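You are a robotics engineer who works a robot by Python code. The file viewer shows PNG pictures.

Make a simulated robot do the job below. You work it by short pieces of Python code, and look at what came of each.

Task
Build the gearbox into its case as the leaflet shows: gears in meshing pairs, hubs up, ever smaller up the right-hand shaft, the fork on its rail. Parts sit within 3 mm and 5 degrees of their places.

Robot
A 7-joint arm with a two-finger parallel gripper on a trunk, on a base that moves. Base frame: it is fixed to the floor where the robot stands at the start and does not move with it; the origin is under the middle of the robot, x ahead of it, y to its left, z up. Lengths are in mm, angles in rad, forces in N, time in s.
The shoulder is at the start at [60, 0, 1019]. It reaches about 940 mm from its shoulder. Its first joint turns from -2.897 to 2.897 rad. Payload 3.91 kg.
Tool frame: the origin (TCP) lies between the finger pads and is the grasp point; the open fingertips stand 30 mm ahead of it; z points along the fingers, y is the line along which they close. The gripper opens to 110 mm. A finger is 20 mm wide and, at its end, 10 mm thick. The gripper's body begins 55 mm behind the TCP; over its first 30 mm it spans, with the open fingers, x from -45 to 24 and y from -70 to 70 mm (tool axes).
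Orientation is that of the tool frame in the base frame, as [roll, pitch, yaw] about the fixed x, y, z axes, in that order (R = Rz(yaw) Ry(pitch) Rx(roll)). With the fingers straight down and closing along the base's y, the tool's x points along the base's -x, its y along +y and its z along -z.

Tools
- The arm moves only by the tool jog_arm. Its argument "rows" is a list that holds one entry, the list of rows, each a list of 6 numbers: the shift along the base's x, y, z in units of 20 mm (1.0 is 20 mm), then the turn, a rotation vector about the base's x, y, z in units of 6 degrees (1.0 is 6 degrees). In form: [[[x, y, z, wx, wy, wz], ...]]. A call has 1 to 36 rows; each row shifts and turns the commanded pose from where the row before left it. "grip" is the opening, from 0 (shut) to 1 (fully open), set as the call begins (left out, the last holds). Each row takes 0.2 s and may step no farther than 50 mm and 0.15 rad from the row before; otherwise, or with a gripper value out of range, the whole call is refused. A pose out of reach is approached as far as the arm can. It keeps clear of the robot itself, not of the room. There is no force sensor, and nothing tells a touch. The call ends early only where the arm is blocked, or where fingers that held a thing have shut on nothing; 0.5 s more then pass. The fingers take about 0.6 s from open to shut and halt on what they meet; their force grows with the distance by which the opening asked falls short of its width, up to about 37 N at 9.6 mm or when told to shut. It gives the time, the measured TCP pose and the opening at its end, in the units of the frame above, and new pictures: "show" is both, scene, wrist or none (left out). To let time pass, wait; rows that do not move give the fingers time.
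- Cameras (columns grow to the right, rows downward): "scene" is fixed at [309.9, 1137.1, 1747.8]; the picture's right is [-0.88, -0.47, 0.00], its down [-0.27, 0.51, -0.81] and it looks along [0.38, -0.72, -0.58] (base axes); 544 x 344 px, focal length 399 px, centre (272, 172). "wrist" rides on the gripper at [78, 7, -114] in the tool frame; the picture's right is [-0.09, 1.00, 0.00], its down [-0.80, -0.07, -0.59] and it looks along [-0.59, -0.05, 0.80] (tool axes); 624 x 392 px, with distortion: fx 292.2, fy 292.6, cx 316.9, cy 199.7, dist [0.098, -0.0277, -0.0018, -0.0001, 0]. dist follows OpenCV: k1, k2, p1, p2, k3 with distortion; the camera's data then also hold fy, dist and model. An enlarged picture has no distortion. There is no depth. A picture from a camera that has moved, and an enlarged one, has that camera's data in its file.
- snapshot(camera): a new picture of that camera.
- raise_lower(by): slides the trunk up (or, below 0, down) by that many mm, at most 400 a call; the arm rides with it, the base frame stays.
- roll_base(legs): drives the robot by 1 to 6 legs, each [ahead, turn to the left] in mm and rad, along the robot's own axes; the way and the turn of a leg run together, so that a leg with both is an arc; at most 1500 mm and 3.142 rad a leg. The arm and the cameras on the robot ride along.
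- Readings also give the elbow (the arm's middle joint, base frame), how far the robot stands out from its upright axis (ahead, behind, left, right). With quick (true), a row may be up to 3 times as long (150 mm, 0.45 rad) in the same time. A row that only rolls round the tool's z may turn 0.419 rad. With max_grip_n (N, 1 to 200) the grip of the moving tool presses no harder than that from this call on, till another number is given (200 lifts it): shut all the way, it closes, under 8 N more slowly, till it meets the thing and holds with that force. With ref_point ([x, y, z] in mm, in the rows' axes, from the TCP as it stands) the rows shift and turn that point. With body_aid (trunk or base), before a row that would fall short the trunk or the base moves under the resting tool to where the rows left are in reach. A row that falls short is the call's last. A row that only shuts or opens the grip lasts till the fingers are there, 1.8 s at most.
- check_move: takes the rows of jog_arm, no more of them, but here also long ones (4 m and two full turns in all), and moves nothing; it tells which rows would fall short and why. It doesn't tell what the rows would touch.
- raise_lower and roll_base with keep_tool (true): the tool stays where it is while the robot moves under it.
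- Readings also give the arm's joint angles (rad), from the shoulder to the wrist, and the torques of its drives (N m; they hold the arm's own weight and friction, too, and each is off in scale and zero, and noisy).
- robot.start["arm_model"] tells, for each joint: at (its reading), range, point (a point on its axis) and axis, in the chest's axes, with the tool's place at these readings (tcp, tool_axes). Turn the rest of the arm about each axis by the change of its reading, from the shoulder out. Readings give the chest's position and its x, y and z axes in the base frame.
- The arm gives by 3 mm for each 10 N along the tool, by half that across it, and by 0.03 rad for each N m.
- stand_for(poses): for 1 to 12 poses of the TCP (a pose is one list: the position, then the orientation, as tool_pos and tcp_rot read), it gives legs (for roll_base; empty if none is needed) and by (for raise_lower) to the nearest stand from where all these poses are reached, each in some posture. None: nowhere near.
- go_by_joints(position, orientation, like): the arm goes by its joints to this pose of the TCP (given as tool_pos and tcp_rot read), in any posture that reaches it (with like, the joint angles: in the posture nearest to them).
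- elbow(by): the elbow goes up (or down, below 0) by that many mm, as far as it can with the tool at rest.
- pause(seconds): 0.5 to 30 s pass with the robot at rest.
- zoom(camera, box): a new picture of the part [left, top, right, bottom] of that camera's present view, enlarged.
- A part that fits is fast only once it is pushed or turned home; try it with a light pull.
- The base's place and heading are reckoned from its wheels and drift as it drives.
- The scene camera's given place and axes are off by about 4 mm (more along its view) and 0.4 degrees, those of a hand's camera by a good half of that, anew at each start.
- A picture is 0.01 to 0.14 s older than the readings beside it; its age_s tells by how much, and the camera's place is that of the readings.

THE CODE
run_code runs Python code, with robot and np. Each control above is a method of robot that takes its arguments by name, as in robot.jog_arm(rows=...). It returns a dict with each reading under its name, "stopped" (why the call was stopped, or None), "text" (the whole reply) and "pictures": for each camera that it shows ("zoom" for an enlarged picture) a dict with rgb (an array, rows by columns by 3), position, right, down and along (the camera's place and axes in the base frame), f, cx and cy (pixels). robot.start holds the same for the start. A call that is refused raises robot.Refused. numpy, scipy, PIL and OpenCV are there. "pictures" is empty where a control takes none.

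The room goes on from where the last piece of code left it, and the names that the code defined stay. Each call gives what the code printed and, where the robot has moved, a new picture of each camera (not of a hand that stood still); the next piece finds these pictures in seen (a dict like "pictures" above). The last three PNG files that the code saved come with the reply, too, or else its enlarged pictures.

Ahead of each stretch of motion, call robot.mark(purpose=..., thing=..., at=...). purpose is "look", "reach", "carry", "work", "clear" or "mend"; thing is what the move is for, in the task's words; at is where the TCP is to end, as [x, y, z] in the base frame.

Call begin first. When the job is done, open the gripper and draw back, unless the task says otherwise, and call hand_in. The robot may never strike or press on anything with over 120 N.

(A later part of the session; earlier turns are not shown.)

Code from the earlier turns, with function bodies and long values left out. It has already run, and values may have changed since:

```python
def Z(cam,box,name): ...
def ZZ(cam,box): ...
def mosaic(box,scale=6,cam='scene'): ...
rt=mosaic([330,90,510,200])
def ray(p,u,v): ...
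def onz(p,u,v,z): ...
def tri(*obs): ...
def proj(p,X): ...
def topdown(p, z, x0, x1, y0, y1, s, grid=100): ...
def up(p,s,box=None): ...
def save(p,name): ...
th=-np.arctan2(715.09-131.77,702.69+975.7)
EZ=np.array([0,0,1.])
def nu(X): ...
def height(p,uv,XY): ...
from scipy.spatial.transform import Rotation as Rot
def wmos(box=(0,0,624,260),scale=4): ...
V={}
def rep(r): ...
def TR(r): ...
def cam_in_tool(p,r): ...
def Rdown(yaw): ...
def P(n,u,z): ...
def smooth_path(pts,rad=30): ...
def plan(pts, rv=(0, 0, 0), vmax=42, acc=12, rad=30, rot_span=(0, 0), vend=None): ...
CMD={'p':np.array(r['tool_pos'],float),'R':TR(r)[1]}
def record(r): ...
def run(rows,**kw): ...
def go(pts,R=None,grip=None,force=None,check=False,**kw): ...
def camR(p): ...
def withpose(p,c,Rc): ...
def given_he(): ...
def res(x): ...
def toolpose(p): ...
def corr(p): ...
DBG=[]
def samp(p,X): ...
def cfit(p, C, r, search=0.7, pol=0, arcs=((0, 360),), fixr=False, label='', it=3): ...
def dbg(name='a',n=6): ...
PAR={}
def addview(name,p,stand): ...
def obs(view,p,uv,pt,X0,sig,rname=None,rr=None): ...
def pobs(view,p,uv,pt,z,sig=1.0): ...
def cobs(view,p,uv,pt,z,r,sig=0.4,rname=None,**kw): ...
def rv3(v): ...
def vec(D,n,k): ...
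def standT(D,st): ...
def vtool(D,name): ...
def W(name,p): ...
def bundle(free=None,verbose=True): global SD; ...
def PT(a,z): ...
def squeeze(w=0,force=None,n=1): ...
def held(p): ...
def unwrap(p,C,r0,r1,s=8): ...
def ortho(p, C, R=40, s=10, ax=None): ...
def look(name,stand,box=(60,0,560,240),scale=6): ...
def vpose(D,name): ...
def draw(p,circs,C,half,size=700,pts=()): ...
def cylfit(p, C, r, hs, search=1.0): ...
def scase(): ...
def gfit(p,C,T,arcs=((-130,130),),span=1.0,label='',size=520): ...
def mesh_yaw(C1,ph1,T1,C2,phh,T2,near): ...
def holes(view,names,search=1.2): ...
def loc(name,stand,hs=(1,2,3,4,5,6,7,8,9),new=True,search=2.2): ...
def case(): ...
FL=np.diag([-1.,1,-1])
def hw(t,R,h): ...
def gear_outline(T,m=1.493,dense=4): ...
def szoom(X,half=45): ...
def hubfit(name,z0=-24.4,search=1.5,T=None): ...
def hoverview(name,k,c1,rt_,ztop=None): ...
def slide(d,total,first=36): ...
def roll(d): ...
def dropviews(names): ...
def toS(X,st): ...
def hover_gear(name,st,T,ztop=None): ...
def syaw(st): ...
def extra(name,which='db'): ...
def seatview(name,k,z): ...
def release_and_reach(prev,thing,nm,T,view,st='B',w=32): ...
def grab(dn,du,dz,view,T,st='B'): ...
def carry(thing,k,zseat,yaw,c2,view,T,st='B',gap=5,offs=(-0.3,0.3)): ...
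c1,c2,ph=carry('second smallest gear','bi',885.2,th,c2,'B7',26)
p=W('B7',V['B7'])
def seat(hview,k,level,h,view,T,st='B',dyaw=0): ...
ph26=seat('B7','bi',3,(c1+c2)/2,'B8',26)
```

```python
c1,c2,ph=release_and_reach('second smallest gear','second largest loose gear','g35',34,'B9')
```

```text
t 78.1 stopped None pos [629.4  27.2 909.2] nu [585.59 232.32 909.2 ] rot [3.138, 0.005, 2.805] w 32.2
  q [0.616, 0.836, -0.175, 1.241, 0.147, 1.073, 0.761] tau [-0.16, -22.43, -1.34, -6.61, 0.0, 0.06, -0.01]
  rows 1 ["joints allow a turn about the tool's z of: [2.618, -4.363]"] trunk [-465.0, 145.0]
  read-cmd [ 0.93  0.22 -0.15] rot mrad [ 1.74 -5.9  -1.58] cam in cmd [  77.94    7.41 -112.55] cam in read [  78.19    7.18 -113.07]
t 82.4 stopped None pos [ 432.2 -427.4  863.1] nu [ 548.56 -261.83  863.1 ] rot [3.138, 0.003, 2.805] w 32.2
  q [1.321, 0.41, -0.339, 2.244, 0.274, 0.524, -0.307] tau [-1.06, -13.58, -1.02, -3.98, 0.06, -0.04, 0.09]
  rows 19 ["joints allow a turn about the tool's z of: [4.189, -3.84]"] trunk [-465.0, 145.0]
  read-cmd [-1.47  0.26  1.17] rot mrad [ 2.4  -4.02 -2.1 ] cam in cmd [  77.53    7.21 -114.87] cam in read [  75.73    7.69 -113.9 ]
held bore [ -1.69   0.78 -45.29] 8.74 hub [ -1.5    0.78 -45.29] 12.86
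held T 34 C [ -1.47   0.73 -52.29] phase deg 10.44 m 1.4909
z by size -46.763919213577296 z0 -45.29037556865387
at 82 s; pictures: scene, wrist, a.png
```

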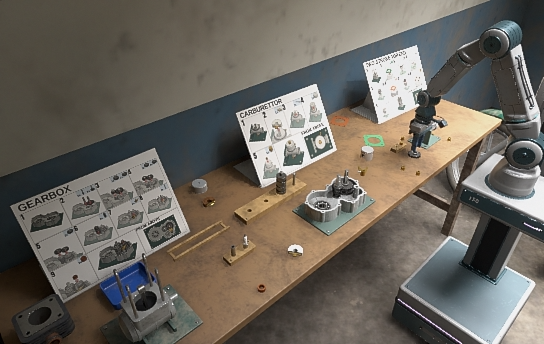

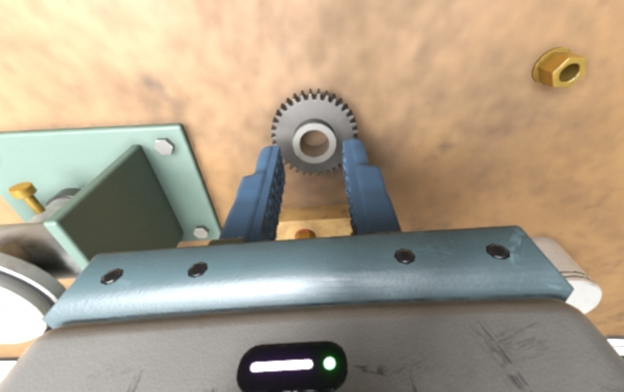

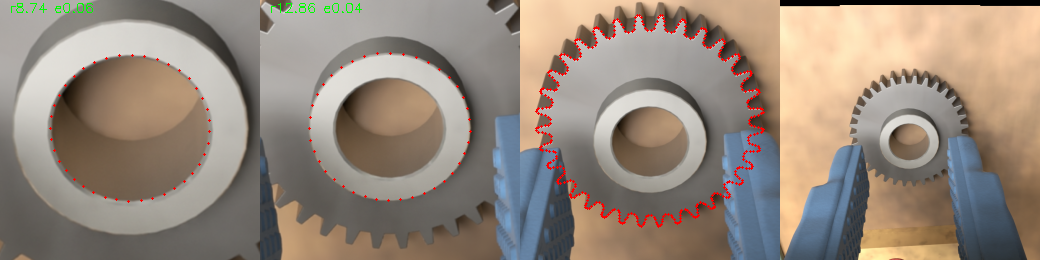

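```python
dropviews(['B9'])
c1,c2,ph=grab(-1.3,0.8,-21.4,'B10',34)
yaw=mesh_yaw(PT('bi',0),ph26,26,PT('bo',0),ph,34,th);print(np.degrees(yaw-th))
c1,c2,ph=carry('second largest loose gear','bo',885.2,yaw+0.002,c2,'B11',34,offs=(0.5,0.7))
p=W('B11',V['B11']);C_,ph26b=gfit(p,PT('bi',878.3),26,arcs=[(-40,140)],span=.7,label='g26');print(nu(C_-PT('bi',878.3)),np.degrees(ph26)%(360/26));dbg('b')
t,R=vtool(PAR,'B11');Rw=R@FL;ya=np.arctan2(Rw[1,0],Rw[0,0]);print('yaw err deg',np.degrees(mesh_yaw(C_,ph26b,26,PT('bo',0),ph,34,ya)-ya))
```

```text
t 83.4 stopped None pos [ 432.6 -424.1  841.8] nu [ 547.85 -258.58  841.8 ] rot [3.138, 0.003, 2.805] w 32.2
  q [1.346, 0.457, -0.305, 2.257, 0.311, 0.463, -0.337] tau [-0.61, -14.04, -0.76, -3.72, 0.04, 0.03, 0.02]
  rows 4 ["joints allow a turn about the tool's z of: [4.189, -3.84]"] trunk [-465.0, 145.0]
  read-cmd [-0.1   2.38  1.27] rot mrad [ 2.4  -4.02 -2.1 ] cam in cmd [  78.71    7.45 -115.47] cam in read [  77.5     5.49 -114.41]
t 84.0 stopped None pos [ 432.5 -424.2  841.8] nu [ 547.79 -258.71  841.8 ] rot [3.14, 0.005, 2.805] w 25.5
  q [1.344, 0.457, -0.307, 2.257, 0.311, 0.463, -0.335] tau [-0.45, -13.86, -0.45, -3.45, 0.05, -0.03, -0.04]
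  rows 1 ["joints allow a turn about the tool's z of: [4.189, -3.84]"] trunk [-465.0, 145.0]
  read-cmd [-0.2   2.28  1.27] rot mrad [-0.14 -5.25 -2.1 ] cam in cmd [  78.71    7.45 -115.57] cam in read [  77.21    5.38 -114.68]
held bore [  0.89   0.04 -24.4 ] 8.76 hub [  1.07   0.03 -24.4 ] 12.94
held T 34 C [  1.14   0.01 -31.4 ] phase deg 10.38 m 1.5001
-3.5536603492225685
t 88.1 stopped None pos [613.4 -13.4 971.7] nu [583.8  188.71 971.7 ] rot [-3.141, -0.002, 2.751] w 25.5
  q [0.648, 0.679, -0.183, 1.34, 0.127, 1.133, 0.775] tau [-0.41, -21.45, -1.38, -7.3, -0.01, 0.14, 0.07]
  rows 18 ["joints allow a turn about the tool's z of: [2.618, -4.363]"] trunk [-465.0, 145.0]
  read-cmd [1.17 1.21 0.62] rot mrad [0.22 2.07 4.43] cam in cmd [  76.53    8.84 -113.62] cam in read [  77.33    7.55 -112.85]
cost 164.3 dof 433 bad []
cost 164.1 dof 433 bad []
B11 [1, 6, 9] tool [585.79 183.97 971.1 ] axis [-1.94 -1.28] tool-cmd [ 2.69 -3.21  0.03] d [ 0.01 -1.23  0.94 -1.36 -0.11  1.37]
cost 165.8 dof 435 bad []
held bore [  1.28  -0.01 -24.4 ] 9.09 hub [  1.18   0.01 -24.4 ] 12.99
held T 34 C [  1.14  -0.05 -31.4 ] phase deg 10.29 m 1.4945
hub-shaft [ 0.68 -0.15 22.15]
shaft in scene (np.float64(-0.2083263877028667), np.float64(7.475832828033178)) wrist (np.float64(0.6606307126518054), np.float64(7.285410729358826))
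g26 T 26 C [629.29  23.05 878.3 ] phase deg 3.52 m 1.5021
[-0.33 -0.43  0.  ] 3.773840094462848
yaw err deg 0.7553761679841273
at 88 s; pictures: scene, wrist, c.png, a.png, b.png
```

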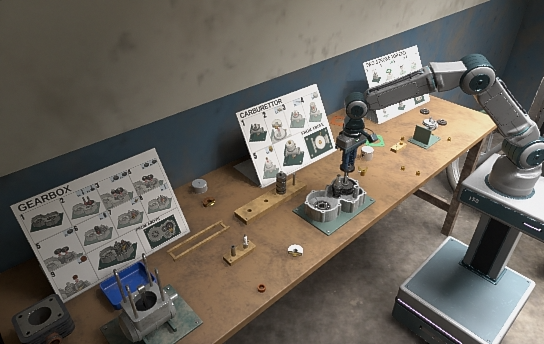

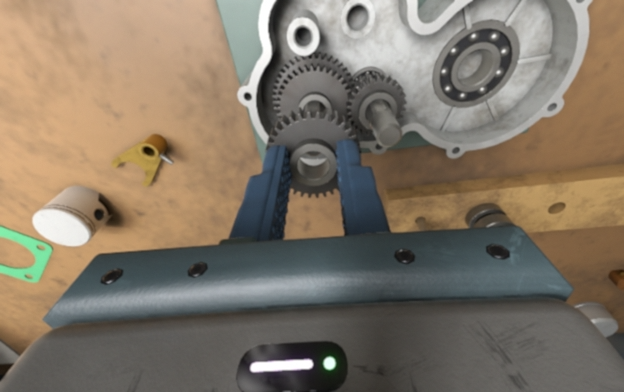

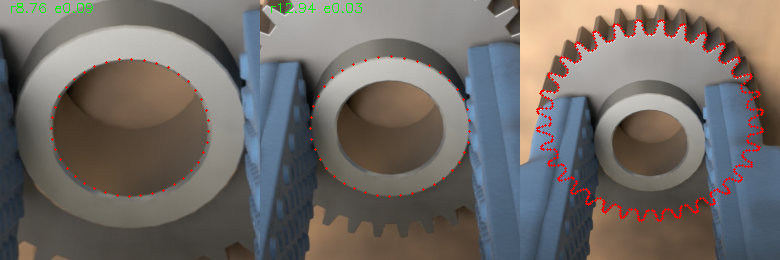

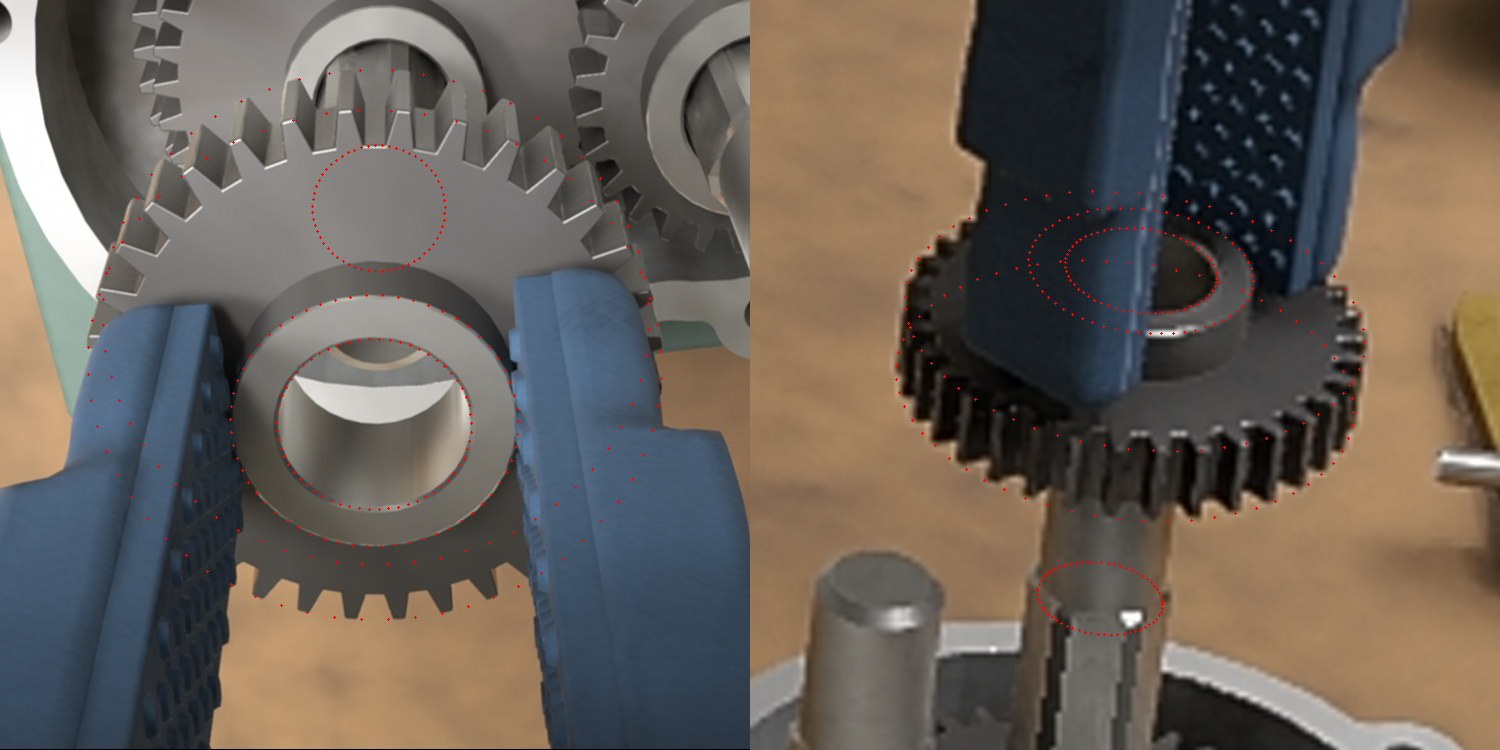

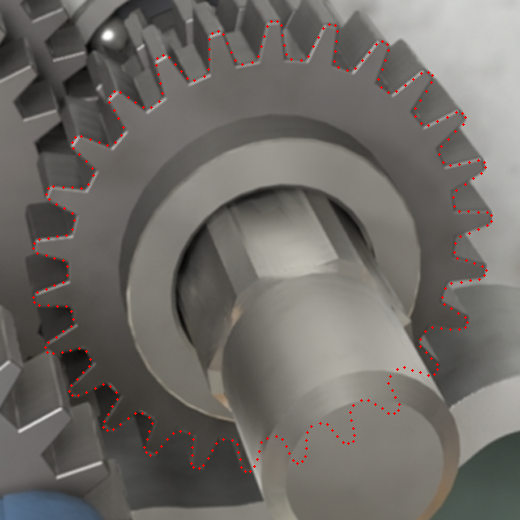

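```python
DY=[0]
def slide(d,total,first=36):
    c=CMD['p']+d;Rn=Rot.from_euler('z',DY[0]).as_matrix()@CMD['R'];DY[0]=0
    if total>first+14:
        r=go([c-2.5*EZ,c-first*EZ],Rn,rad=2,acc=5,vmax=11)
        if r['stopped'] or r['tool_pos'][2]-CMD['p'][2]>2.8:print('RESISTANCE');return False
        r=go([c-total*EZ],acc=5,vmax=13)
    else:r=go([c-2.5*EZ,c-total*EZ],Rn,rad=2,acc=4,vmax=10)
    return True
DY[0]=np.radians(0.7)
ph34=seat('B11','bo',3,(c1+c2)/2,'B12',34)
```

```text
move [ -0.68   0.15 -61.15]
t 89.4 stopped None pos [613.  -13.7 937. ] nu [583.52 188.3  937.  ] rot [3.14, -0.002, 2.756] w 25.5
  q [0.648, 0.712, -0.18, 1.386, 0.134, 1.054, 0.763] tau [-0.38, -21.55, -0.8, -6.53, 0.16, 0.29, -0.04]
  rows 6 ["joints allow a turn about the tool's z of: [2.793, -4.363]"] trunk [-465.0, 145.0]
  read-cmd [1.36 0.54 1.08] rot mrad [ 2.23  1.26 -2.78] cam in cmd [  77.23    8.83 -115.38] cam in read [  78.54    7.79 -114.13]
t 90.9 stopped None pos [614.1 -12.  911.5] nu [584.01 190.27 911.5 ] rot [-3.141, -0.004, 2.756] w 25.5
  q [0.649, 0.747, -0.176, 1.407, 0.141, 1.002, 0.756] tau [-0.59, -22.26, -0.96, -5.62, 0.05, 0.29, -0.03]
  rows 5 ["joints allow a turn about the tool's z of: [2.793, -4.363]"] trunk [-465.0, 145.0]
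  read-cmd [2.46 2.24 2.58] rot mrad [ 0.95  3.93 -2.78] cam in cmd [  78.92    7.4  -115.78] cam in read [  80.82    4.11 -112.88]
cost 203.1 dof 445 bad []
cost 203.2 dof 445 bad []
B12 [6, 9] tool [584.89 183.93 910.08] axis [-1.11 -1.67] tool-cmd [ 2.47 -3.41  1.16] d [ 2.6  -0.61 -0.11 -1.1  -0.79  0.3 ]
cost 204.3 dof 449 bad []
held bore [  1.23  -0.   -24.4 ] 9.09 hub [  1.     0.04 -24.4 ] 12.92
held T 34 C [  1.11   0.   -31.4 ] phase deg 10.26 m 1.4984
hub top - nominal [-0.33 -0.07  0.08]
at 91 s; pictures: scene, wrist, a.png
```

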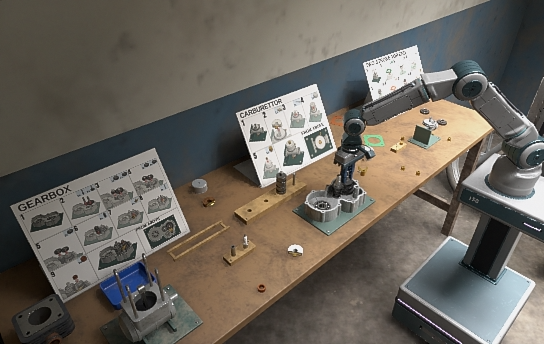

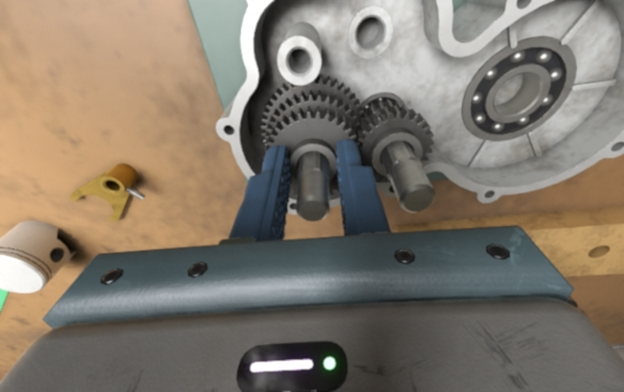

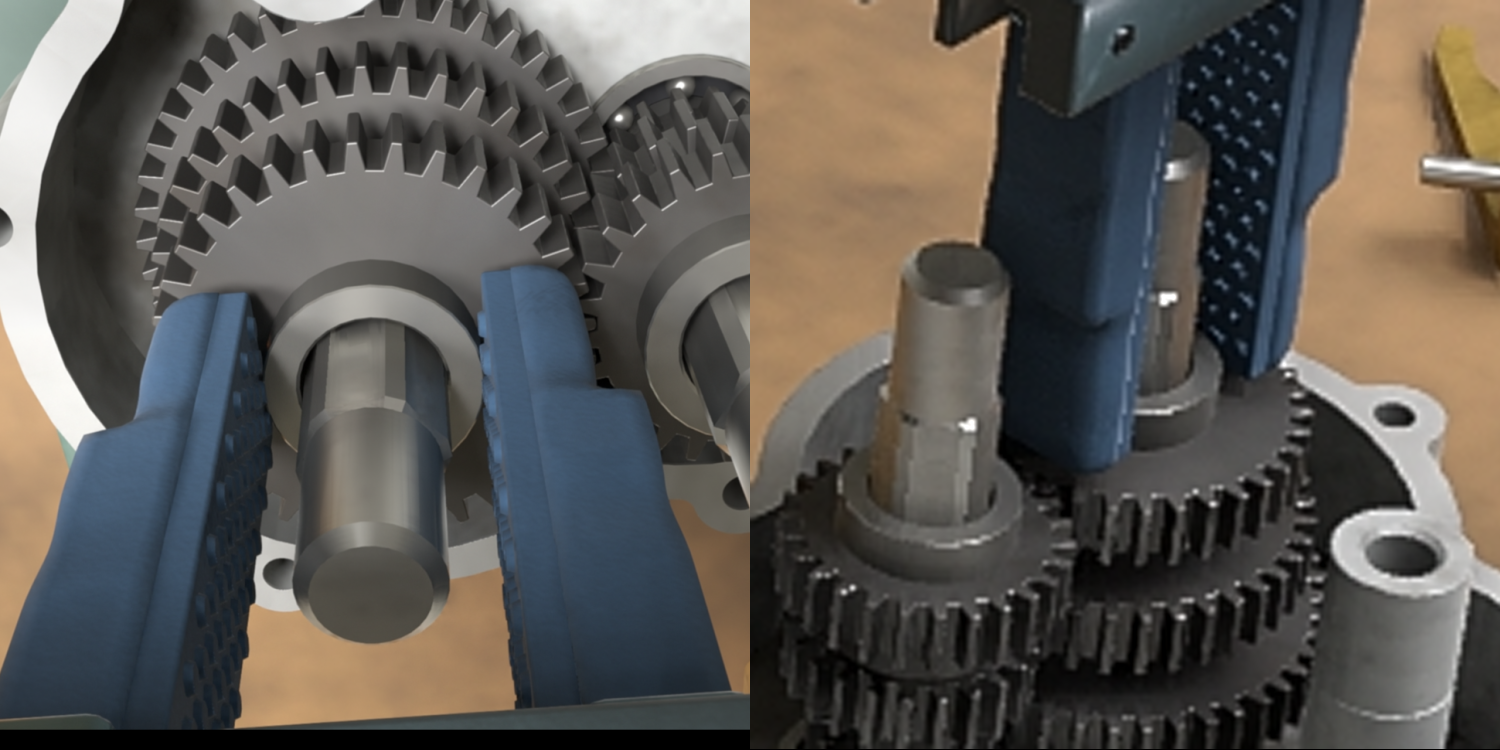

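```python
c1,c2,ph=release_and_reach('second largest loose gear','first of the two equal gears','g30d',30,'B13')
```

```text
t 91.4 stopped None pos [613.8 -12.  911.4] nu [583.72 190.17 911.4 ] rot [3.14, -0.002, 2.756] w 32.6
  q [0.649, 0.745, -0.176, 1.408, 0.141, 1.0, 0.756] tau [0.42, -20.84, -1.06, -6.91, 0.0, 0.18, 0.09]
  rows 1 ["joints allow a turn about the tool's z of: [2.793, -4.363]"] trunk [-465.0, 145.0]
  read-cmd [2.16 2.24 2.48] rot mrad [ 2.23  1.26 -2.78] cam in cmd [  79.21    7.07 -115.68] cam in read [  80.62    4.14 -113.03]
t 96.7 stopped None pos [ 367.  -780.8  863.3] nu [ 602.99 -617.05  863.3 ] rot [3.137, 0.003, 2.807] w 32.6
  q [2.0, 0.796, -0.419, 1.538, 0.391, 0.892, -0.99] tau [0.32, -20.38, -2.69, -5.81, 0.1, -0.07, 0.0]
  rows 25 ["joints allow a turn about the tool's z of: [4.363, -2.443]"] trunk [-465.0, 145.0]
  read-cmd [-1.4   0.85  1.56] rot mrad [ 3.35 -4.34 -0.1 ] cam in cmd [  79.45    6.53 -113.86] cam in read [  77.51    6.7  -112.5 ]
held bore [ -0.12   0.57 -45.03] 9.06 hub [ -0.26   0.58 -45.03] 12.89
held T 30 C [ -0.24   0.54 -52.03] phase deg 2.05 m 1.4925
z by size -46.1468134851368 z0 -45.0347274211955
at 97 s; pictures: scene, wrist, a.png
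```

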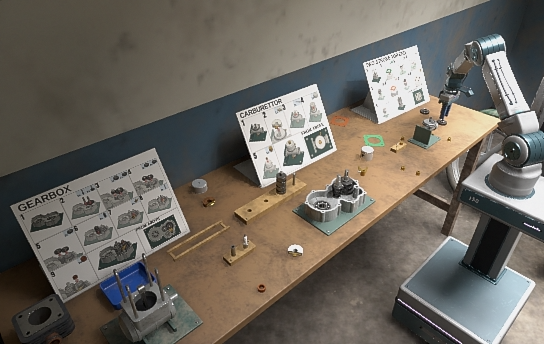

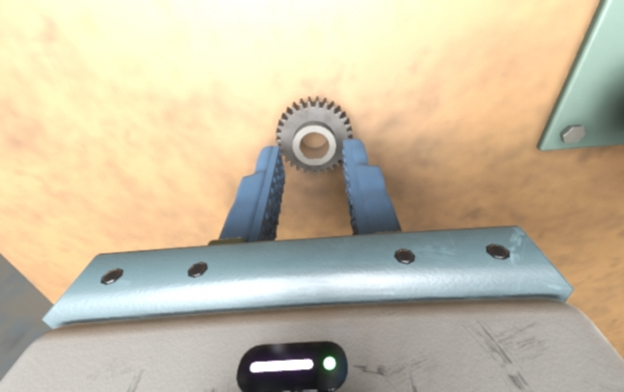

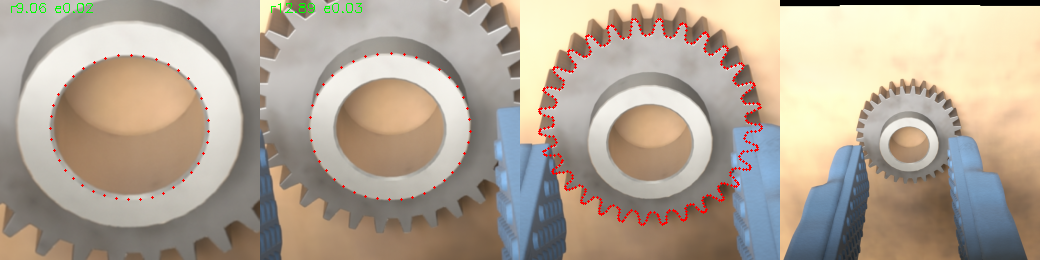

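```python
dropviews(['B13'])
c1,c2,ph=grab(0,0.4,-21.1,'B14',30)
c1,c2,ph=carry('first of the two equal gears','bi',902.5,th,c2,'B15',30,offs=(1.1,0.9))
```

```text
t 98.0 stopped None pos [ 366.9 -781.   840.3] nu [ 602.96 -617.27  840.3 ] rot [3.138, 0.004, 2.804] w 32.6
  q [2.005, 0.829, -0.405, 1.546, 0.405, 0.85, -0.998] tau [-0.51, -21.24, -2.49, -5.08, -0.05, 0.04, 0.03]
  rows 4 ["joints allow a turn about the tool's z of: [4.363, -2.443]"] trunk [-465.0, 145.0]
  read-cmd [-1.64  0.27 -0.34] rot mrad [ 2.07 -4.96 -3.1 ] cam in cmd [  76.65    7.21 -114.46] cam in read [  74.58    7.67 -115.07]
t 98.6 stopped None pos [ 367.  -781.   840.3] nu [ 603.05 -617.23  840.3 ] rot [3.138, 0.004, 2.804] w 25.3
  q [2.005, 0.829, -0.405, 1.546, 0.405, 0.85, -0.998] tau [-0.19, -21.08, -3.57, -5.2, -0.02, -0.08, -0.02]
  rows 1 ["joints allow a turn about the tool's z of: [4.363, -2.443]"] trunk [-465.0, 145.0]
  read-cmd [-1.54  0.27 -0.34] rot mrad [ 2.07 -4.96 -3.1 ] cam in cmd [  76.65    7.21 -114.36] cam in read [  74.67    7.64 -114.97]
held bore [  0.96  -0.09 -24.4 ] 9.21 hub [  0.8   -0.06 -24.4 ] 13.09
held T 30 C [  0.8  -0.1 -31.4] phase deg 2.03 m 1.5157
t 104.5 stopped None pos [626.8  26.2 971.5] nu [583.46 230.52 971.5 ] rot [-3.142, 0.003, 2.805] w 25.3
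  q [0.63, 0.764, -0.152, 1.18, 0.112, 1.203, 0.784] tau [-0.18, -22.02, -0.77, -7.75, -0.05, 0.2, 0.02]
  rows 27 ["joints allow a turn about the tool's z of: [2.443, -4.189]"] trunk [-465.0, 145.0]
  read-cmd [-0.7 -1.2  0.4] rot mrad [-0.6  -2.97 -1.59] cam in cmd [  78.08    4.37 -114.7 ] cam in read [  77.48    5.66 -114.53]
cost 172.3 dof 453 bad []
cost 172.3 dof 453 bad []
B15 [1, 2, 3, 6, 7, 9] tool [585.51 225.47 971.16] axis [ 2.15 -0.41] tool-cmd [ 1.78 -6.41  0.06] d [ 0.92  0.24 -0.38  0.25 -0.93  1.26]
cost 172.5 dof 455 bad []
held bore [  0.97  -0.12 -24.4 ] 9.2 hub [  0.88  -0.11 -24.4 ] 13.14
held T 30 C [  0.77  -0.18 -31.4 ] phase deg 1.91 m 1.5093
hub-shaft [-0.67 -3.47 22.25]
shaft in scene (np.float64(0.2471039317092294), np.float64(7.511357406782303)) wrist (np.float64(0.4588352765862398), np.float64(8.912330714124643))
at 104 s; pictures: scene, wrist, c.png, a.png
```

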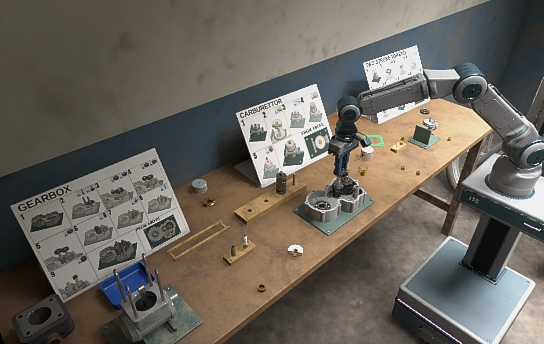

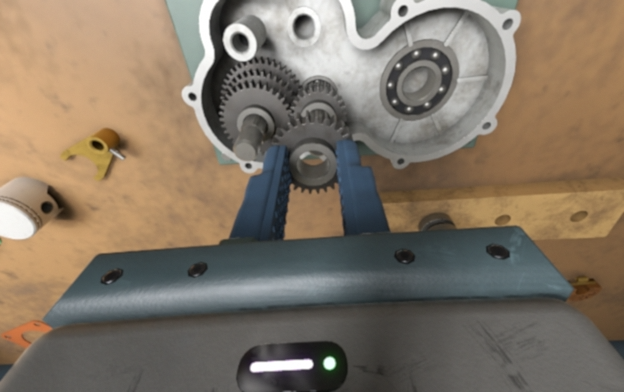

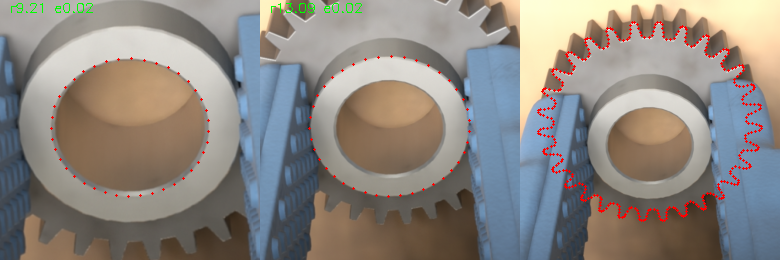

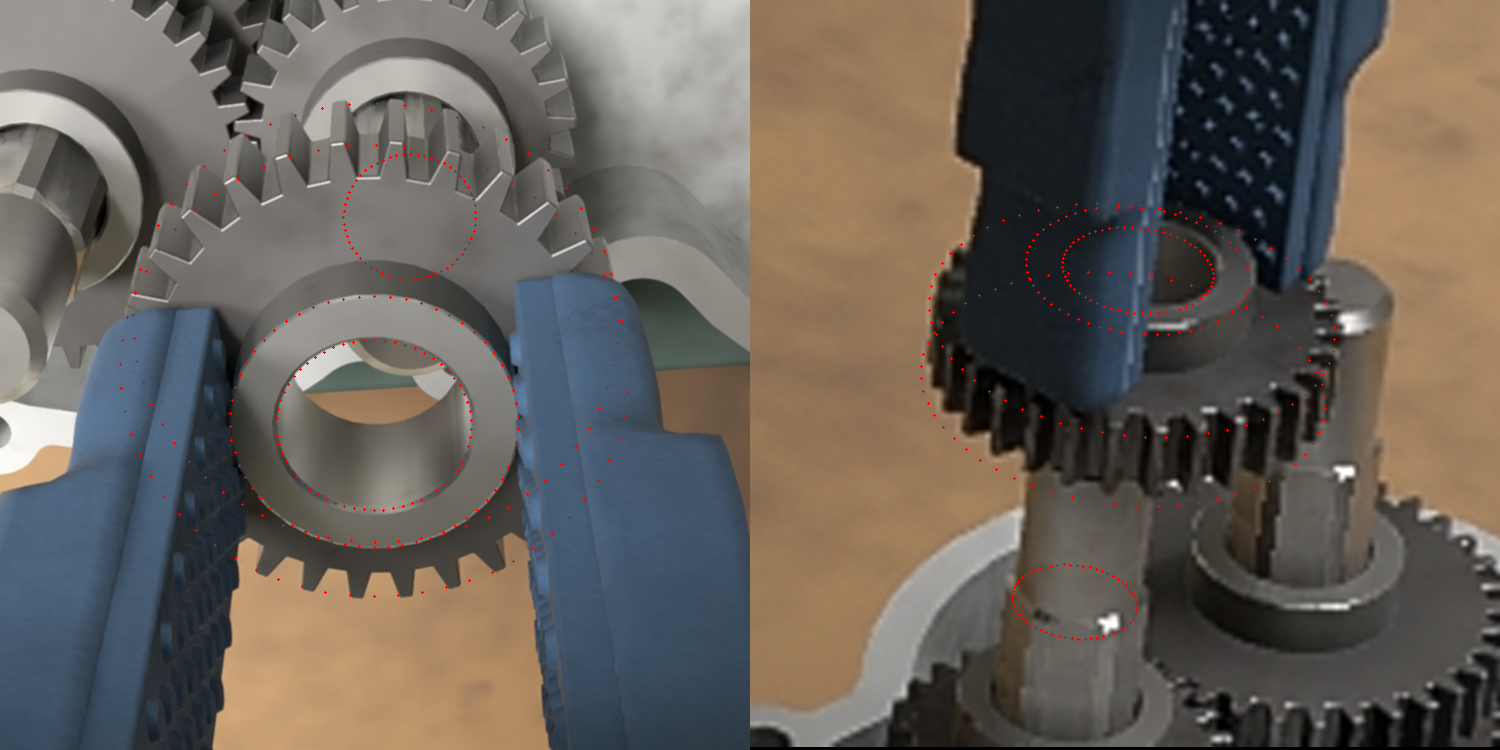

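```python
h=np.array([0.15,-0.03,-23.1]);t,R=vtool(PAR,'B15');d=PT('bi',PAR['zring']+90+17+1.5)-hw(t,R,h);print(nu(d))
r=go([CMD['p']+d-P(0.2,0.8,0)],acc=6)
t,R=loc('B16','B');e=nu(hw(t,R,h)-PT('bi',PAR['zring']+90+17));print('err',e)
if np.hypot(*e[:2])<2.3:ph30=seat('B16','bi',4,h,'B17',30)
```

```text
[ 1.45  3.39 -5.05]
t 105.2 stopped None pos [628.9  29.2 965.5] nu [584.46 234.04 965.5 ] rot [-3.142, 0.003, 2.805] w 25.3
  q [0.63, 0.782, -0.152, 1.164, 0.113, 1.203, 0.785] tau [-0.7, -23.16, -1.2, -7.17, 0.05, -0.07, -0.01]
  rows 2 ["joints allow a turn about the tool's z of: [2.443, -4.189]"] trunk [-465.0, 145.0]
  read-cmd [-0.63 -0.23 -0.55] rot mrad [-0.6  -2.97 -1.59] cam in cmd [  76.52    7.11 -114.95] cam in read [  75.67    7.46 -115.72]
cost 185.1 dof 473 bad []
cost 185.2 dof 473 bad []
B16 [1, 2, 3, 6, 7, 9] tool [587.87 229.51 966.09] axis [ 0.91 -0.2 ] tool-cmd [ 2.89 -4.95  0.04] d [ 0.07 -1.3  -0.51 -2.44 -0.27  0.02]
err [0.86 0.69 1.47]
move [ -0.86  -0.69 -40.47]
t 106.9 stopped None pos [627.3  29.7 925. ] nu [582.78 233.99 925.  ] rot [-3.14, 0.003, 2.805] w 25.3
  q [0.627, 0.819, -0.15, 1.22, 0.119, 1.112, 0.784] tau [-0.95, -23.55, -1.02, -6.64, 0.14, 0.04, 0.04]
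  rows 7 ["joints allow a turn about the tool's z of: [2.618, -4.363]"] trunk [-465.0, 145.0]
  read-cmd [-1.19  0.64  0.42] rot mrad [-2.49 -2.31 -1.59] cam in cmd [  78.98    7.91 -114.72] cam in read [  77.32    7.39 -114.54]
cost 210.4 dof 489 bad []
cost 210.4 dof 489 bad []
B17 [1, 2, 3, 6, 9] tool [586.19 229.45 925.15] axis [ 2.99 -1.29] tool-cmd [ 2.08 -4.33  0.57] d [ 1.47 -1.63  0.09 -0.59 -1.15 -0.73]
cost 211.2 dof 493 bad []
held bore [  0.7   -0.27 -24.4 ] 8.93 hub [  0.8   -0.05 -24.4 ] 13.14
held T 30 C [  0.74  -0.16 -31.4 ] phase deg 1.82 m 1.5094
hub top - nominal [-0.1   0.53 -1.75]
at 107 s; pictures: scene, wrist, a.png
```

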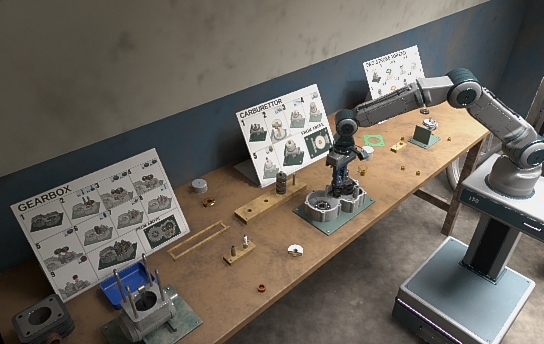

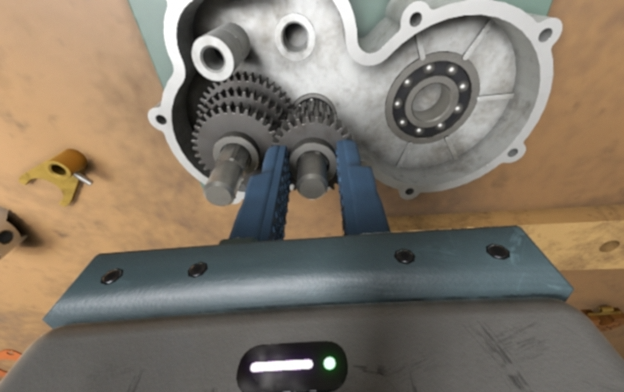

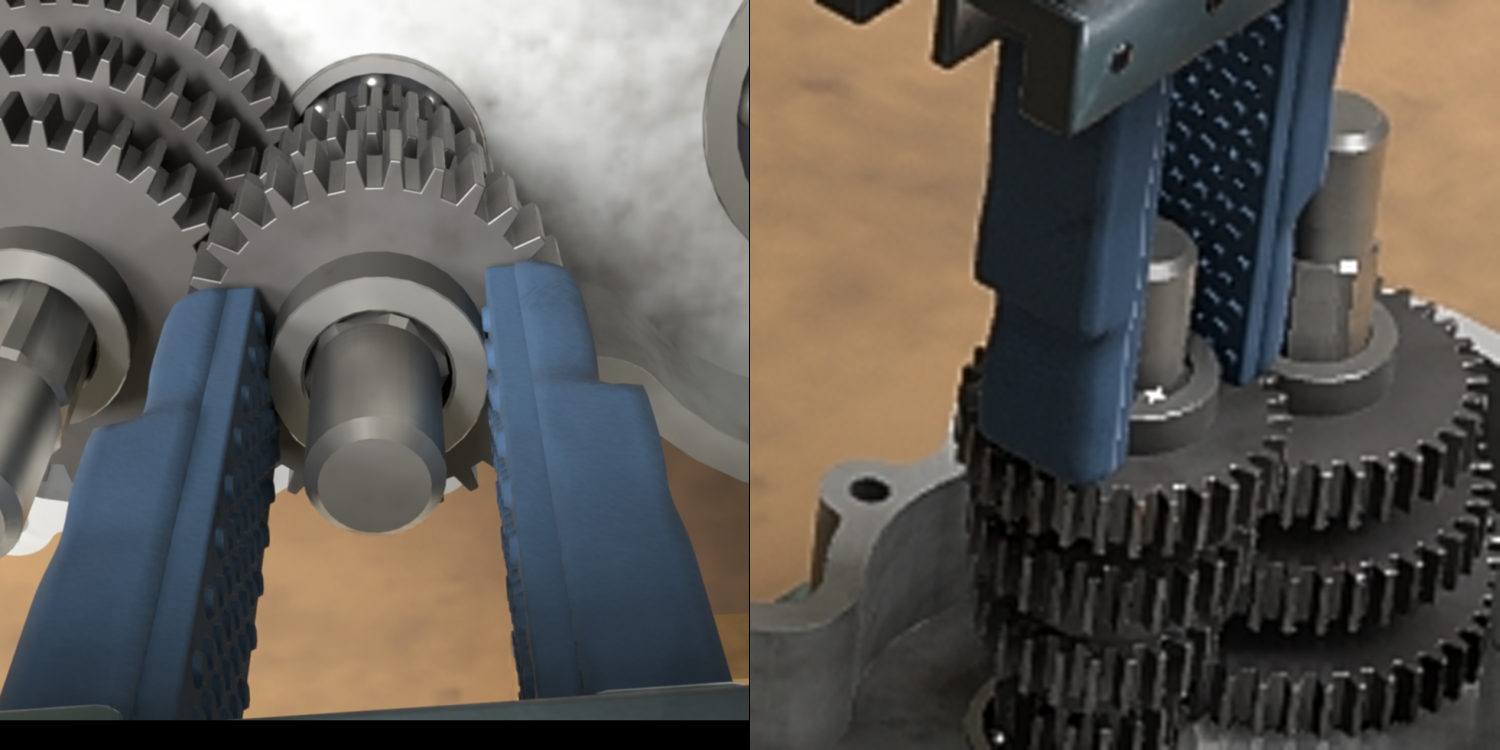

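```python
dropviews(['B16'])
c=CMD['p'];g=toS(PT('g30e',862),'B')
go([np.r_[c[:2],995],np.r_[g[:2],990],g],Rdown(th),rad=[35,70],vmax=46,check=True)
p=W('scene',rt);print([nu(onz(p,*uv,800.5)) for uv in [(296,202),(599,64)]])
print(nu(cfit(szoom(PT('g30e',817)),PT('g30e','zhubT'),12.9,search=1.5,pol=-1)[0]),nu(PT('g30e','zhubT')));dbg()
```

```text
27 every row is in reach
[array([ 816.53, -398.5 ,  800.5 ]), array([ 773.82, -817.78,  800.5 ])]
[ 722.5  -666.39  817.01] [ 723.13 -666.52  817.01]
at 107 s; pictures: scene, wrist, a.png
```

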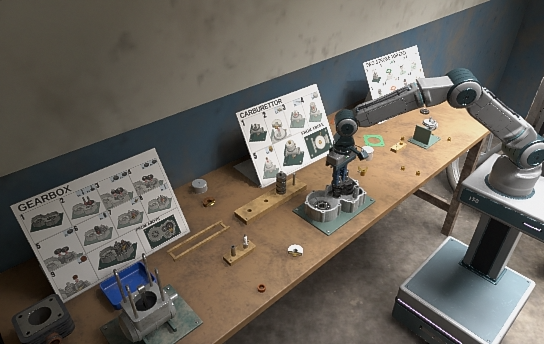

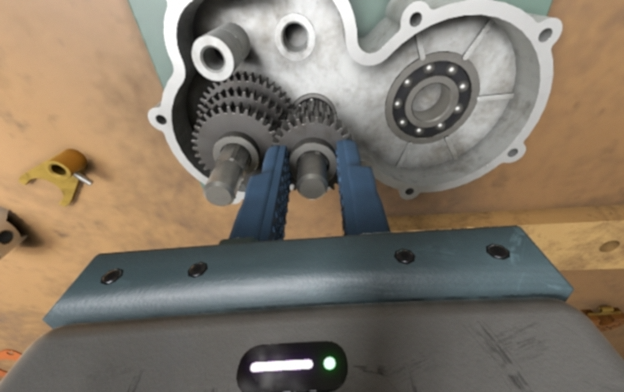

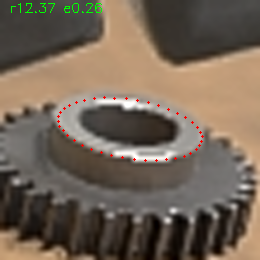

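```python
c1,c2,ph=release_and_reach('first of the two equal gears','last gear','g30e',30,'B18')
```

```text
t 107.5 stopped None pos [627.2  30.1 925. ] nu [582.56 234.33 925.  ] rot [-3.14, 0.004, 2.805] w 32.1
  q [0.625, 0.819, -0.15, 1.218, 0.119, 1.112, 0.784] tau [-0.55, -22.69, -0.61, -7.33, 0.06, 0.05, 0.0]
  rows 1 ["joints allow a turn about the tool's z of: [2.618, -4.363]"] trunk [-465.0, 145.0]
  read-cmd [-1.29  1.04  0.42] rot mrad [-2.82 -3.25 -1.59] cam in cmd [  79.2     8.26 -114.62] cam in read [  77.2     7.39 -114.52]
t 113.3 stopped None pos [ 463.8 -861.4  861.3] nu [ 720.88 -661.4   861.3 ] rot [-3.142, 0.003, 2.805] w 32.1
  q [2.084, 1.11, -0.325, 0.855, 0.312, 1.211, -0.778] tau [0.35, -25.78, -2.28, -7.04, 0.01, 0.0, 0.03]
  rows 27 ["joints allow a turn about the tool's z of: [4.014, -2.443]"] trunk [-465.0, 145.0]
  read-cmd [ 0.16  1.15 -0.4 ] rot mrad [-0.6  -2.97 -2.1 ] cam in cmd [  78.52    8.02 -113.3 ] cam in read [  77.97    6.76 -113.93]
held bore [ -0.12  -1.13 -44.13] 9.1 hub [ -0.27  -1.11 -44.13] 12.97
held T 30 C [ -0.25  -1.16 -51.13] phase deg 6.62 m 1.5004
z by size -44.30576748875028 z0 -44.12590696739619
at 113 s; pictures: scene, wrist, a.png
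```

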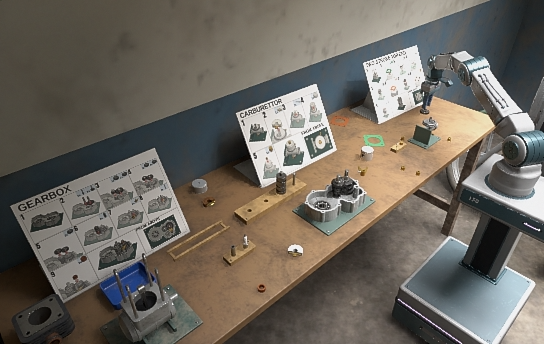

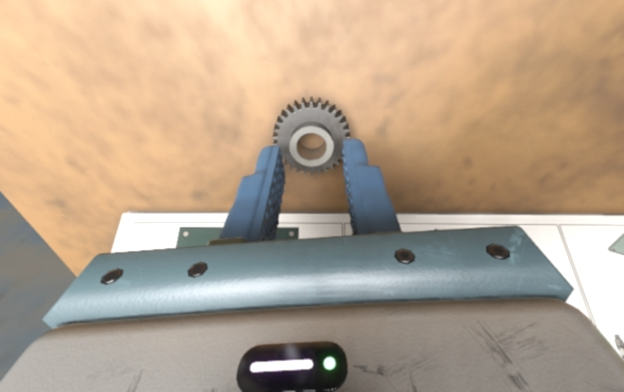

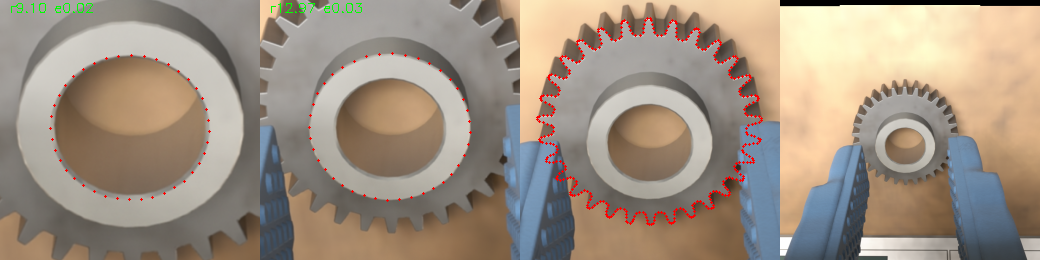

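```python
dropviews(['B18'])
c1,c2,ph=grab(-0.2,-1.0,-19.5,'B19',30)
robot.mark(purpose='carry',thing='last gear',at=toS(PT('bo',927),'B').round().tolist())
c=CMD['p'];r=go([c+100*EZ,P(672,-520,995)],rad=70,acc=11)
off0=np.array(r['tool_pos'])-CMD['p'];R0=TR(r)[1]
r=roll(450)
dR=Rot.from_matrix(TR(r)[1]@R0.T).as_rotvec()
CMD['p']=np.array(r['tool_pos']);CMD['R']=Rot.from_euler('z',dR[2]).as_matrix()@CMD['R'];record(r)
p=look('C0','C',box=(0,0,624,250));q=up(p,0.45);save(q,'a')
```

```text
t 114.5 stopped None pos [ 464.3 -862.9  842. ] nu [ 721.85 -662.65  842.  ] rot [-3.142, 0.003, 2.805] w 32.1
  q [2.086, 1.136, -0.321, 0.86, 0.316, 1.182, -0.782] tau [0.33, -24.97, -1.82, -6.93, 0.02, -0.03, 0.03]
  rows 4 ["joints allow a turn about the tool's z of: [4.014, -2.443]"] trunk [-465.0, 145.0]
  read-cmd [ 1.18  0.53 -0.2 ] rot mrad [-0.6  -2.97 -2.1 ] cam in cmd [  77.71    7.85 -113.6 ] cam in read [  78.32    6.85 -114.03]
t 115.3 stopped None pos [ 462.9 -861.6  842.2] nu [ 720.1  -661.89  842.2 ] rot [-3.142, 0.003, 2.805] w 25.3
  q [2.086, 1.133, -0.319, 0.867, 0.316, 1.178, -0.784] tau [-0.01, -25.74, -1.83, -7.74, -0.06, 0.0, 0.03]
  rows 1 ["joints allow a turn about the tool's z of: [4.014, -2.443]"] trunk [-465.0, 145.0]
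  read-cmd [-0.22  1.83 -0.  ] rot mrad [-0.6  -2.97 -2.1 ] cam in cmd [  79.24    8.91 -113.7 ] cam in read [  78.1     7.14 -113.93]
held bore [  0.9   -0.03 -24.4 ] 9.12 hub [  0.74  -0.01 -24.4 ] 12.98
held T 30 C [  0.76  -0.04 -31.4 ] phase deg 6.73 m 1.5018
t 117.8 stopped None pos [ 464.4 -712.3  995.9] nu [ 672.5  -520.37  995.9 ] rot [-3.142, 0.003, 2.805] w 25.3
  q [1.824, 0.614, -0.372, 1.417, 0.232, 1.15, -0.661] tau [0.21, -19.49, -1.73, -7.61, 0.09, 0.1, -0.06]
  rows 10 ["joints allow a turn about the tool's z of: [4.189, -2.793]"] trunk [-465.0, 145.0]
  read-cmd [ 0.35 -0.51  0.9 ] rot mrad [-0.6  -2.97 -2.1 ] cam in cmd [  75.58    8.66 -113.4 ] cam in read [  75.76    8.91 -112.72]
t 120.6 stopped None pos [ 619.  -284.8  996.8] nu [678.19 -65.81 996.8 ] rot [3.141, 0.001, 2.799] w 25.3
  q [1.824, 0.614, -0.372, 1.417, 0.232, 1.15, -0.661] tau [-0.18, -19.78, -1.37, -7.78, 0.07, 0.11, 0.02]
clock: 120.6
tool_pos: [619.0, -284.8, 996.8]
tcp_rot: [3.141, 0.001, 2.799]
width: 25.3
joint angles: [1.824, 0.614, -0.372, 1.417, 0.232, 1.15, -0.661]
joint torques: [-0.18, -19.78, -1.37, -7.78, 0.07, 0.11, 0.02]
elbow: [428.5, -6.5, 1307.7]
trunk travel left (down, up): [-464.0, 146.0]
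robot x, y, heading: [213.7, 87.5, 1.222]
stands out: [257.0, 269.0, 258.0, 563.0]
chest position: [213.2, 86.7, 1019.0]
chest axes: [[0.3394, 0.9407, 0.0002], [-0.9407, 0.3394, 0.0002], [0.0001, -0.0002, 1.0]]
  read-cmd [0. 0. 0.] rot mrad [ 0.22 -1.14 -2.1 ] cam in cmd [  79.43    5.6  -112.1 ] cam in read [  79.33    5.5  -112.18]
at 121 s; pictures: scene, wrist, c.png, a.png
```

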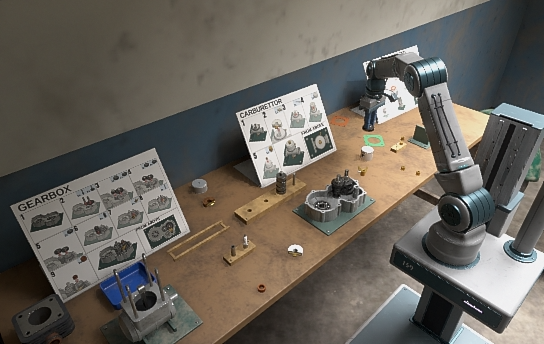

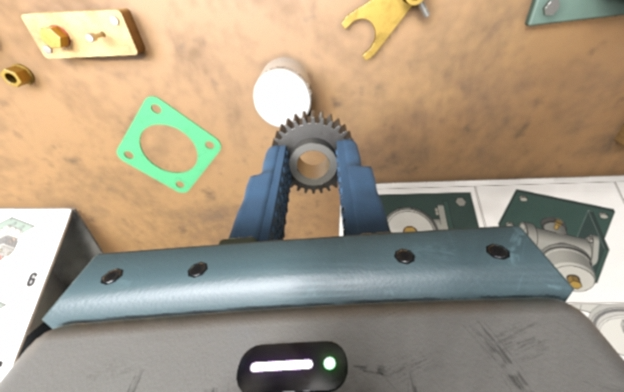

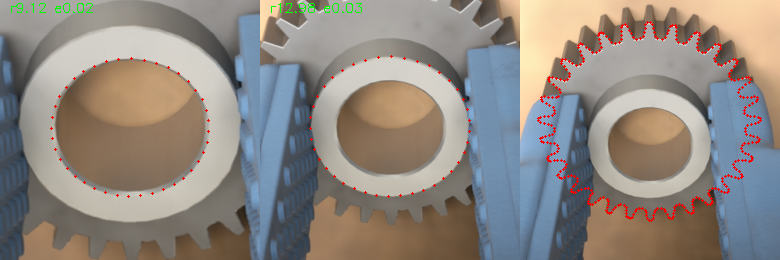

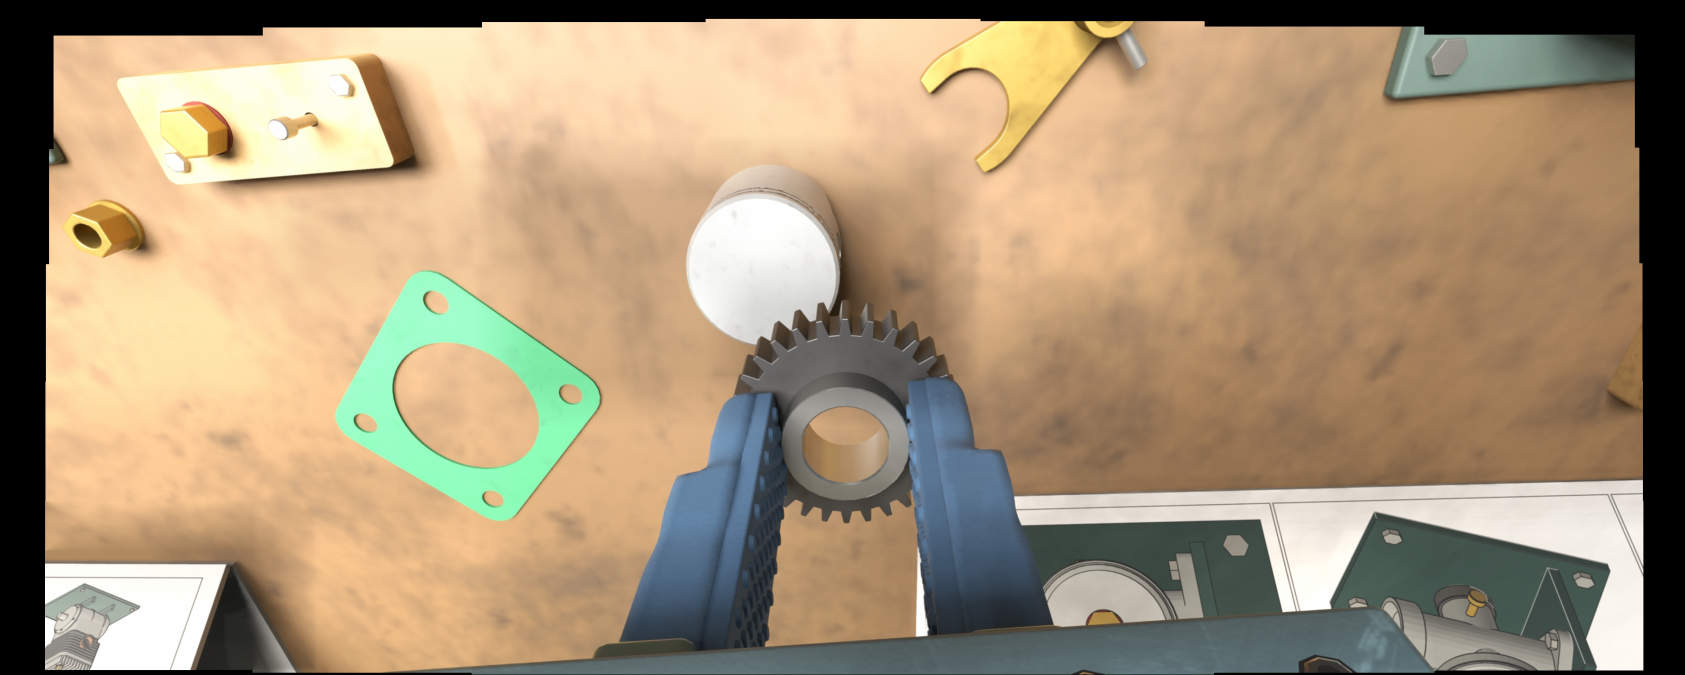

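```python
pobs('C0',q,(87,236),('nutb','znut'),816,1.5);pobs('C0',q,(1449,57),('pb4','zpb'),812,1.5)
pobs('A10',up(W('A10',V['A10']),.5),(618,440),('pb4','zpb'),812,1.2)
qb=up(W('B0',V['B0']),.45)
for nm,a,b,c_ in [('ga',(435,302),(1062,474),(313,330)),('gb',(570,394),(1142,546),(230,326))]:
    pobs('C0',q,a,(nm,'zgas'),801.5,1.2);pobs('B0',qb,b,(nm,'zgas'),801.5,1.2);pobs('scene',W('scene',rt),c_,(nm,'zgas'),801.5,1)
bundle()
yaw=mesh_yaw(PT('bi',0),ph30,30,PT('bo',0),ph,30,th);print(np.degrees(yaw-th))
g=toS(PT('bo',PAR['zring']+90+41.4+5)-P(0.75,0,0),'C');c=CMD['p']
go([np.r_[g[:2],c[2]+2],g],Rdown(yaw-syaw('C')),rad=24,acc=10,rot_span=(0,25))
t,R=loc('C1','C',search=2.8);extra('C1','b');bundle(verbose=False)
c1,c2,ph=hubfit('C1',T=30);DBG.clear();hoverview('C1','bo',(c1+c2)/2,23.7)
p=W('C1',V['C1']);C_,ph30b=gfit(p,PT('bi',PAR['zring']+61),30,arcs=[(-40,140)],span=.7,label='g30');print(nu(C_-PT('bi',895.5)));dbg('b')
t,R=vtool(PAR,'C1');Rw=R@FL;ya=np.arctan2(Rw[1,0],Rw[0,0]);ye=mesh_yaw(C_,ph30b,30,PT('bo',0),ph,30,ya)-ya;print('yaw err deg',np.degrees(ye))
```

```text
cost 167.6 dof 261 bad []
he [ 0.92  2.15  0.12 -1.34 -1.73  3.58] +- [0.27 0.17 0.39 0.88 1.09 0.95]
scene [ 2.97  0.98 -3.37 -0.77  2.64 -1.91]
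B7 [-1.5  -0.25  0.38 -0.08  0.8   0.  ]
B11 [ 0.14 -0.92  0.67 -0.81 -0.73  0.87]
B15 [ 1.19  0.62 -0.59  0.6  -0.81  0.52]
C0 [-0.   -0.01  0.08 -0.01 -0.01  0.03]
stand B [-0.08 -4.86  0.02 -0.39 -0.18  1.42]
stand C [-0.75 -3.81  0.1  -0.11 -0.01  4.9 ]
stand S [ -3.35  -7.97   0.01  -0.26   0.12 -18.33]
{'ztop': (914.45, 0.55), 'zdtop': (914.04, 0.56), 'zrail': (876.35, 0.9), 'zrhub': (840.7, 0.71), 'zrb': (824.64, 0.64), 'zrim': (858.47, 0.49), 'zpb': (812.23, 0.62), 'zhubT': (816.9, 0.47), 'znut': (815.16, 0.63), 'zcb': (809.35, 0.61), 'Rtop': (5.94, 0.04), 'zseat': (834.65, 0.7), 'zboss': (878.94, 0.54), 'Rboss': (9.86, 0.05), 'zring': (834.54, 0.58), 'Rring': (10.12, 0.06), 'zcst': (916.5, 0.97), 'zgas': (801.7, 0.72)}
-4.761807947406919
t 123.7 stopped None pos [614.3 -13.3 971.4] nu [584.62 189.1  971.4 ] rot [-3.141, 0.0, 2.717] w 25.3
  q [1.3, 0.25, -0.358, 2.063, 0.113, 0.848, -0.075] tau [-0.05, -12.79, -0.79, -6.46, -0.02, 0.2, 0.03]
  rows 11 ["joints allow a turn about the tool's z of: [4.014, -3.142]"] trunk [-464.0, 146.0]
  read-cmd [0.22 1.48 0.55] rot mrad [-0.54  0.24 -2.09] cam in cmd [  77.74    7.13 -112.75] cam in read [  77.35    5.46 -112.2 ]
cost 171.8 dof 495 bad []
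cost 171.8 dof 495 bad []
C1 [6, 9] tool [584.65 184.47 969.36] axis [-0.41  0.52] tool-cmd [-0.25 -3.16 -1.49] d [-0.23  0.8  -0.17  1.06  0.23  0.31]
cost 169.0 dof 267 bad []
held bore [  0.91  -0.03 -24.4 ] 9.12 hub [  0.81  -0.02 -24.4 ] 13.04
held T 30 C [  0.74  -0.07 -31.4 ] phase deg 6.73 m 1.4994
hub-shaft [-0.84  0.59 20.43]
shaft in scene (np.float64(-0.01719988981753895), np.float64(7.361838176004271)) wrist (np.float64(0.3681230989862798), np.float64(7.598735409733391))
g30 T 30 C [629.35  23.27 895.59] phase deg 7.1 m 1.4882
[-0.32 -0.2   0.09]
yaw err deg 0.3859732629012184
at 124 s; pictures: scene, wrist, a.png, b.png
```

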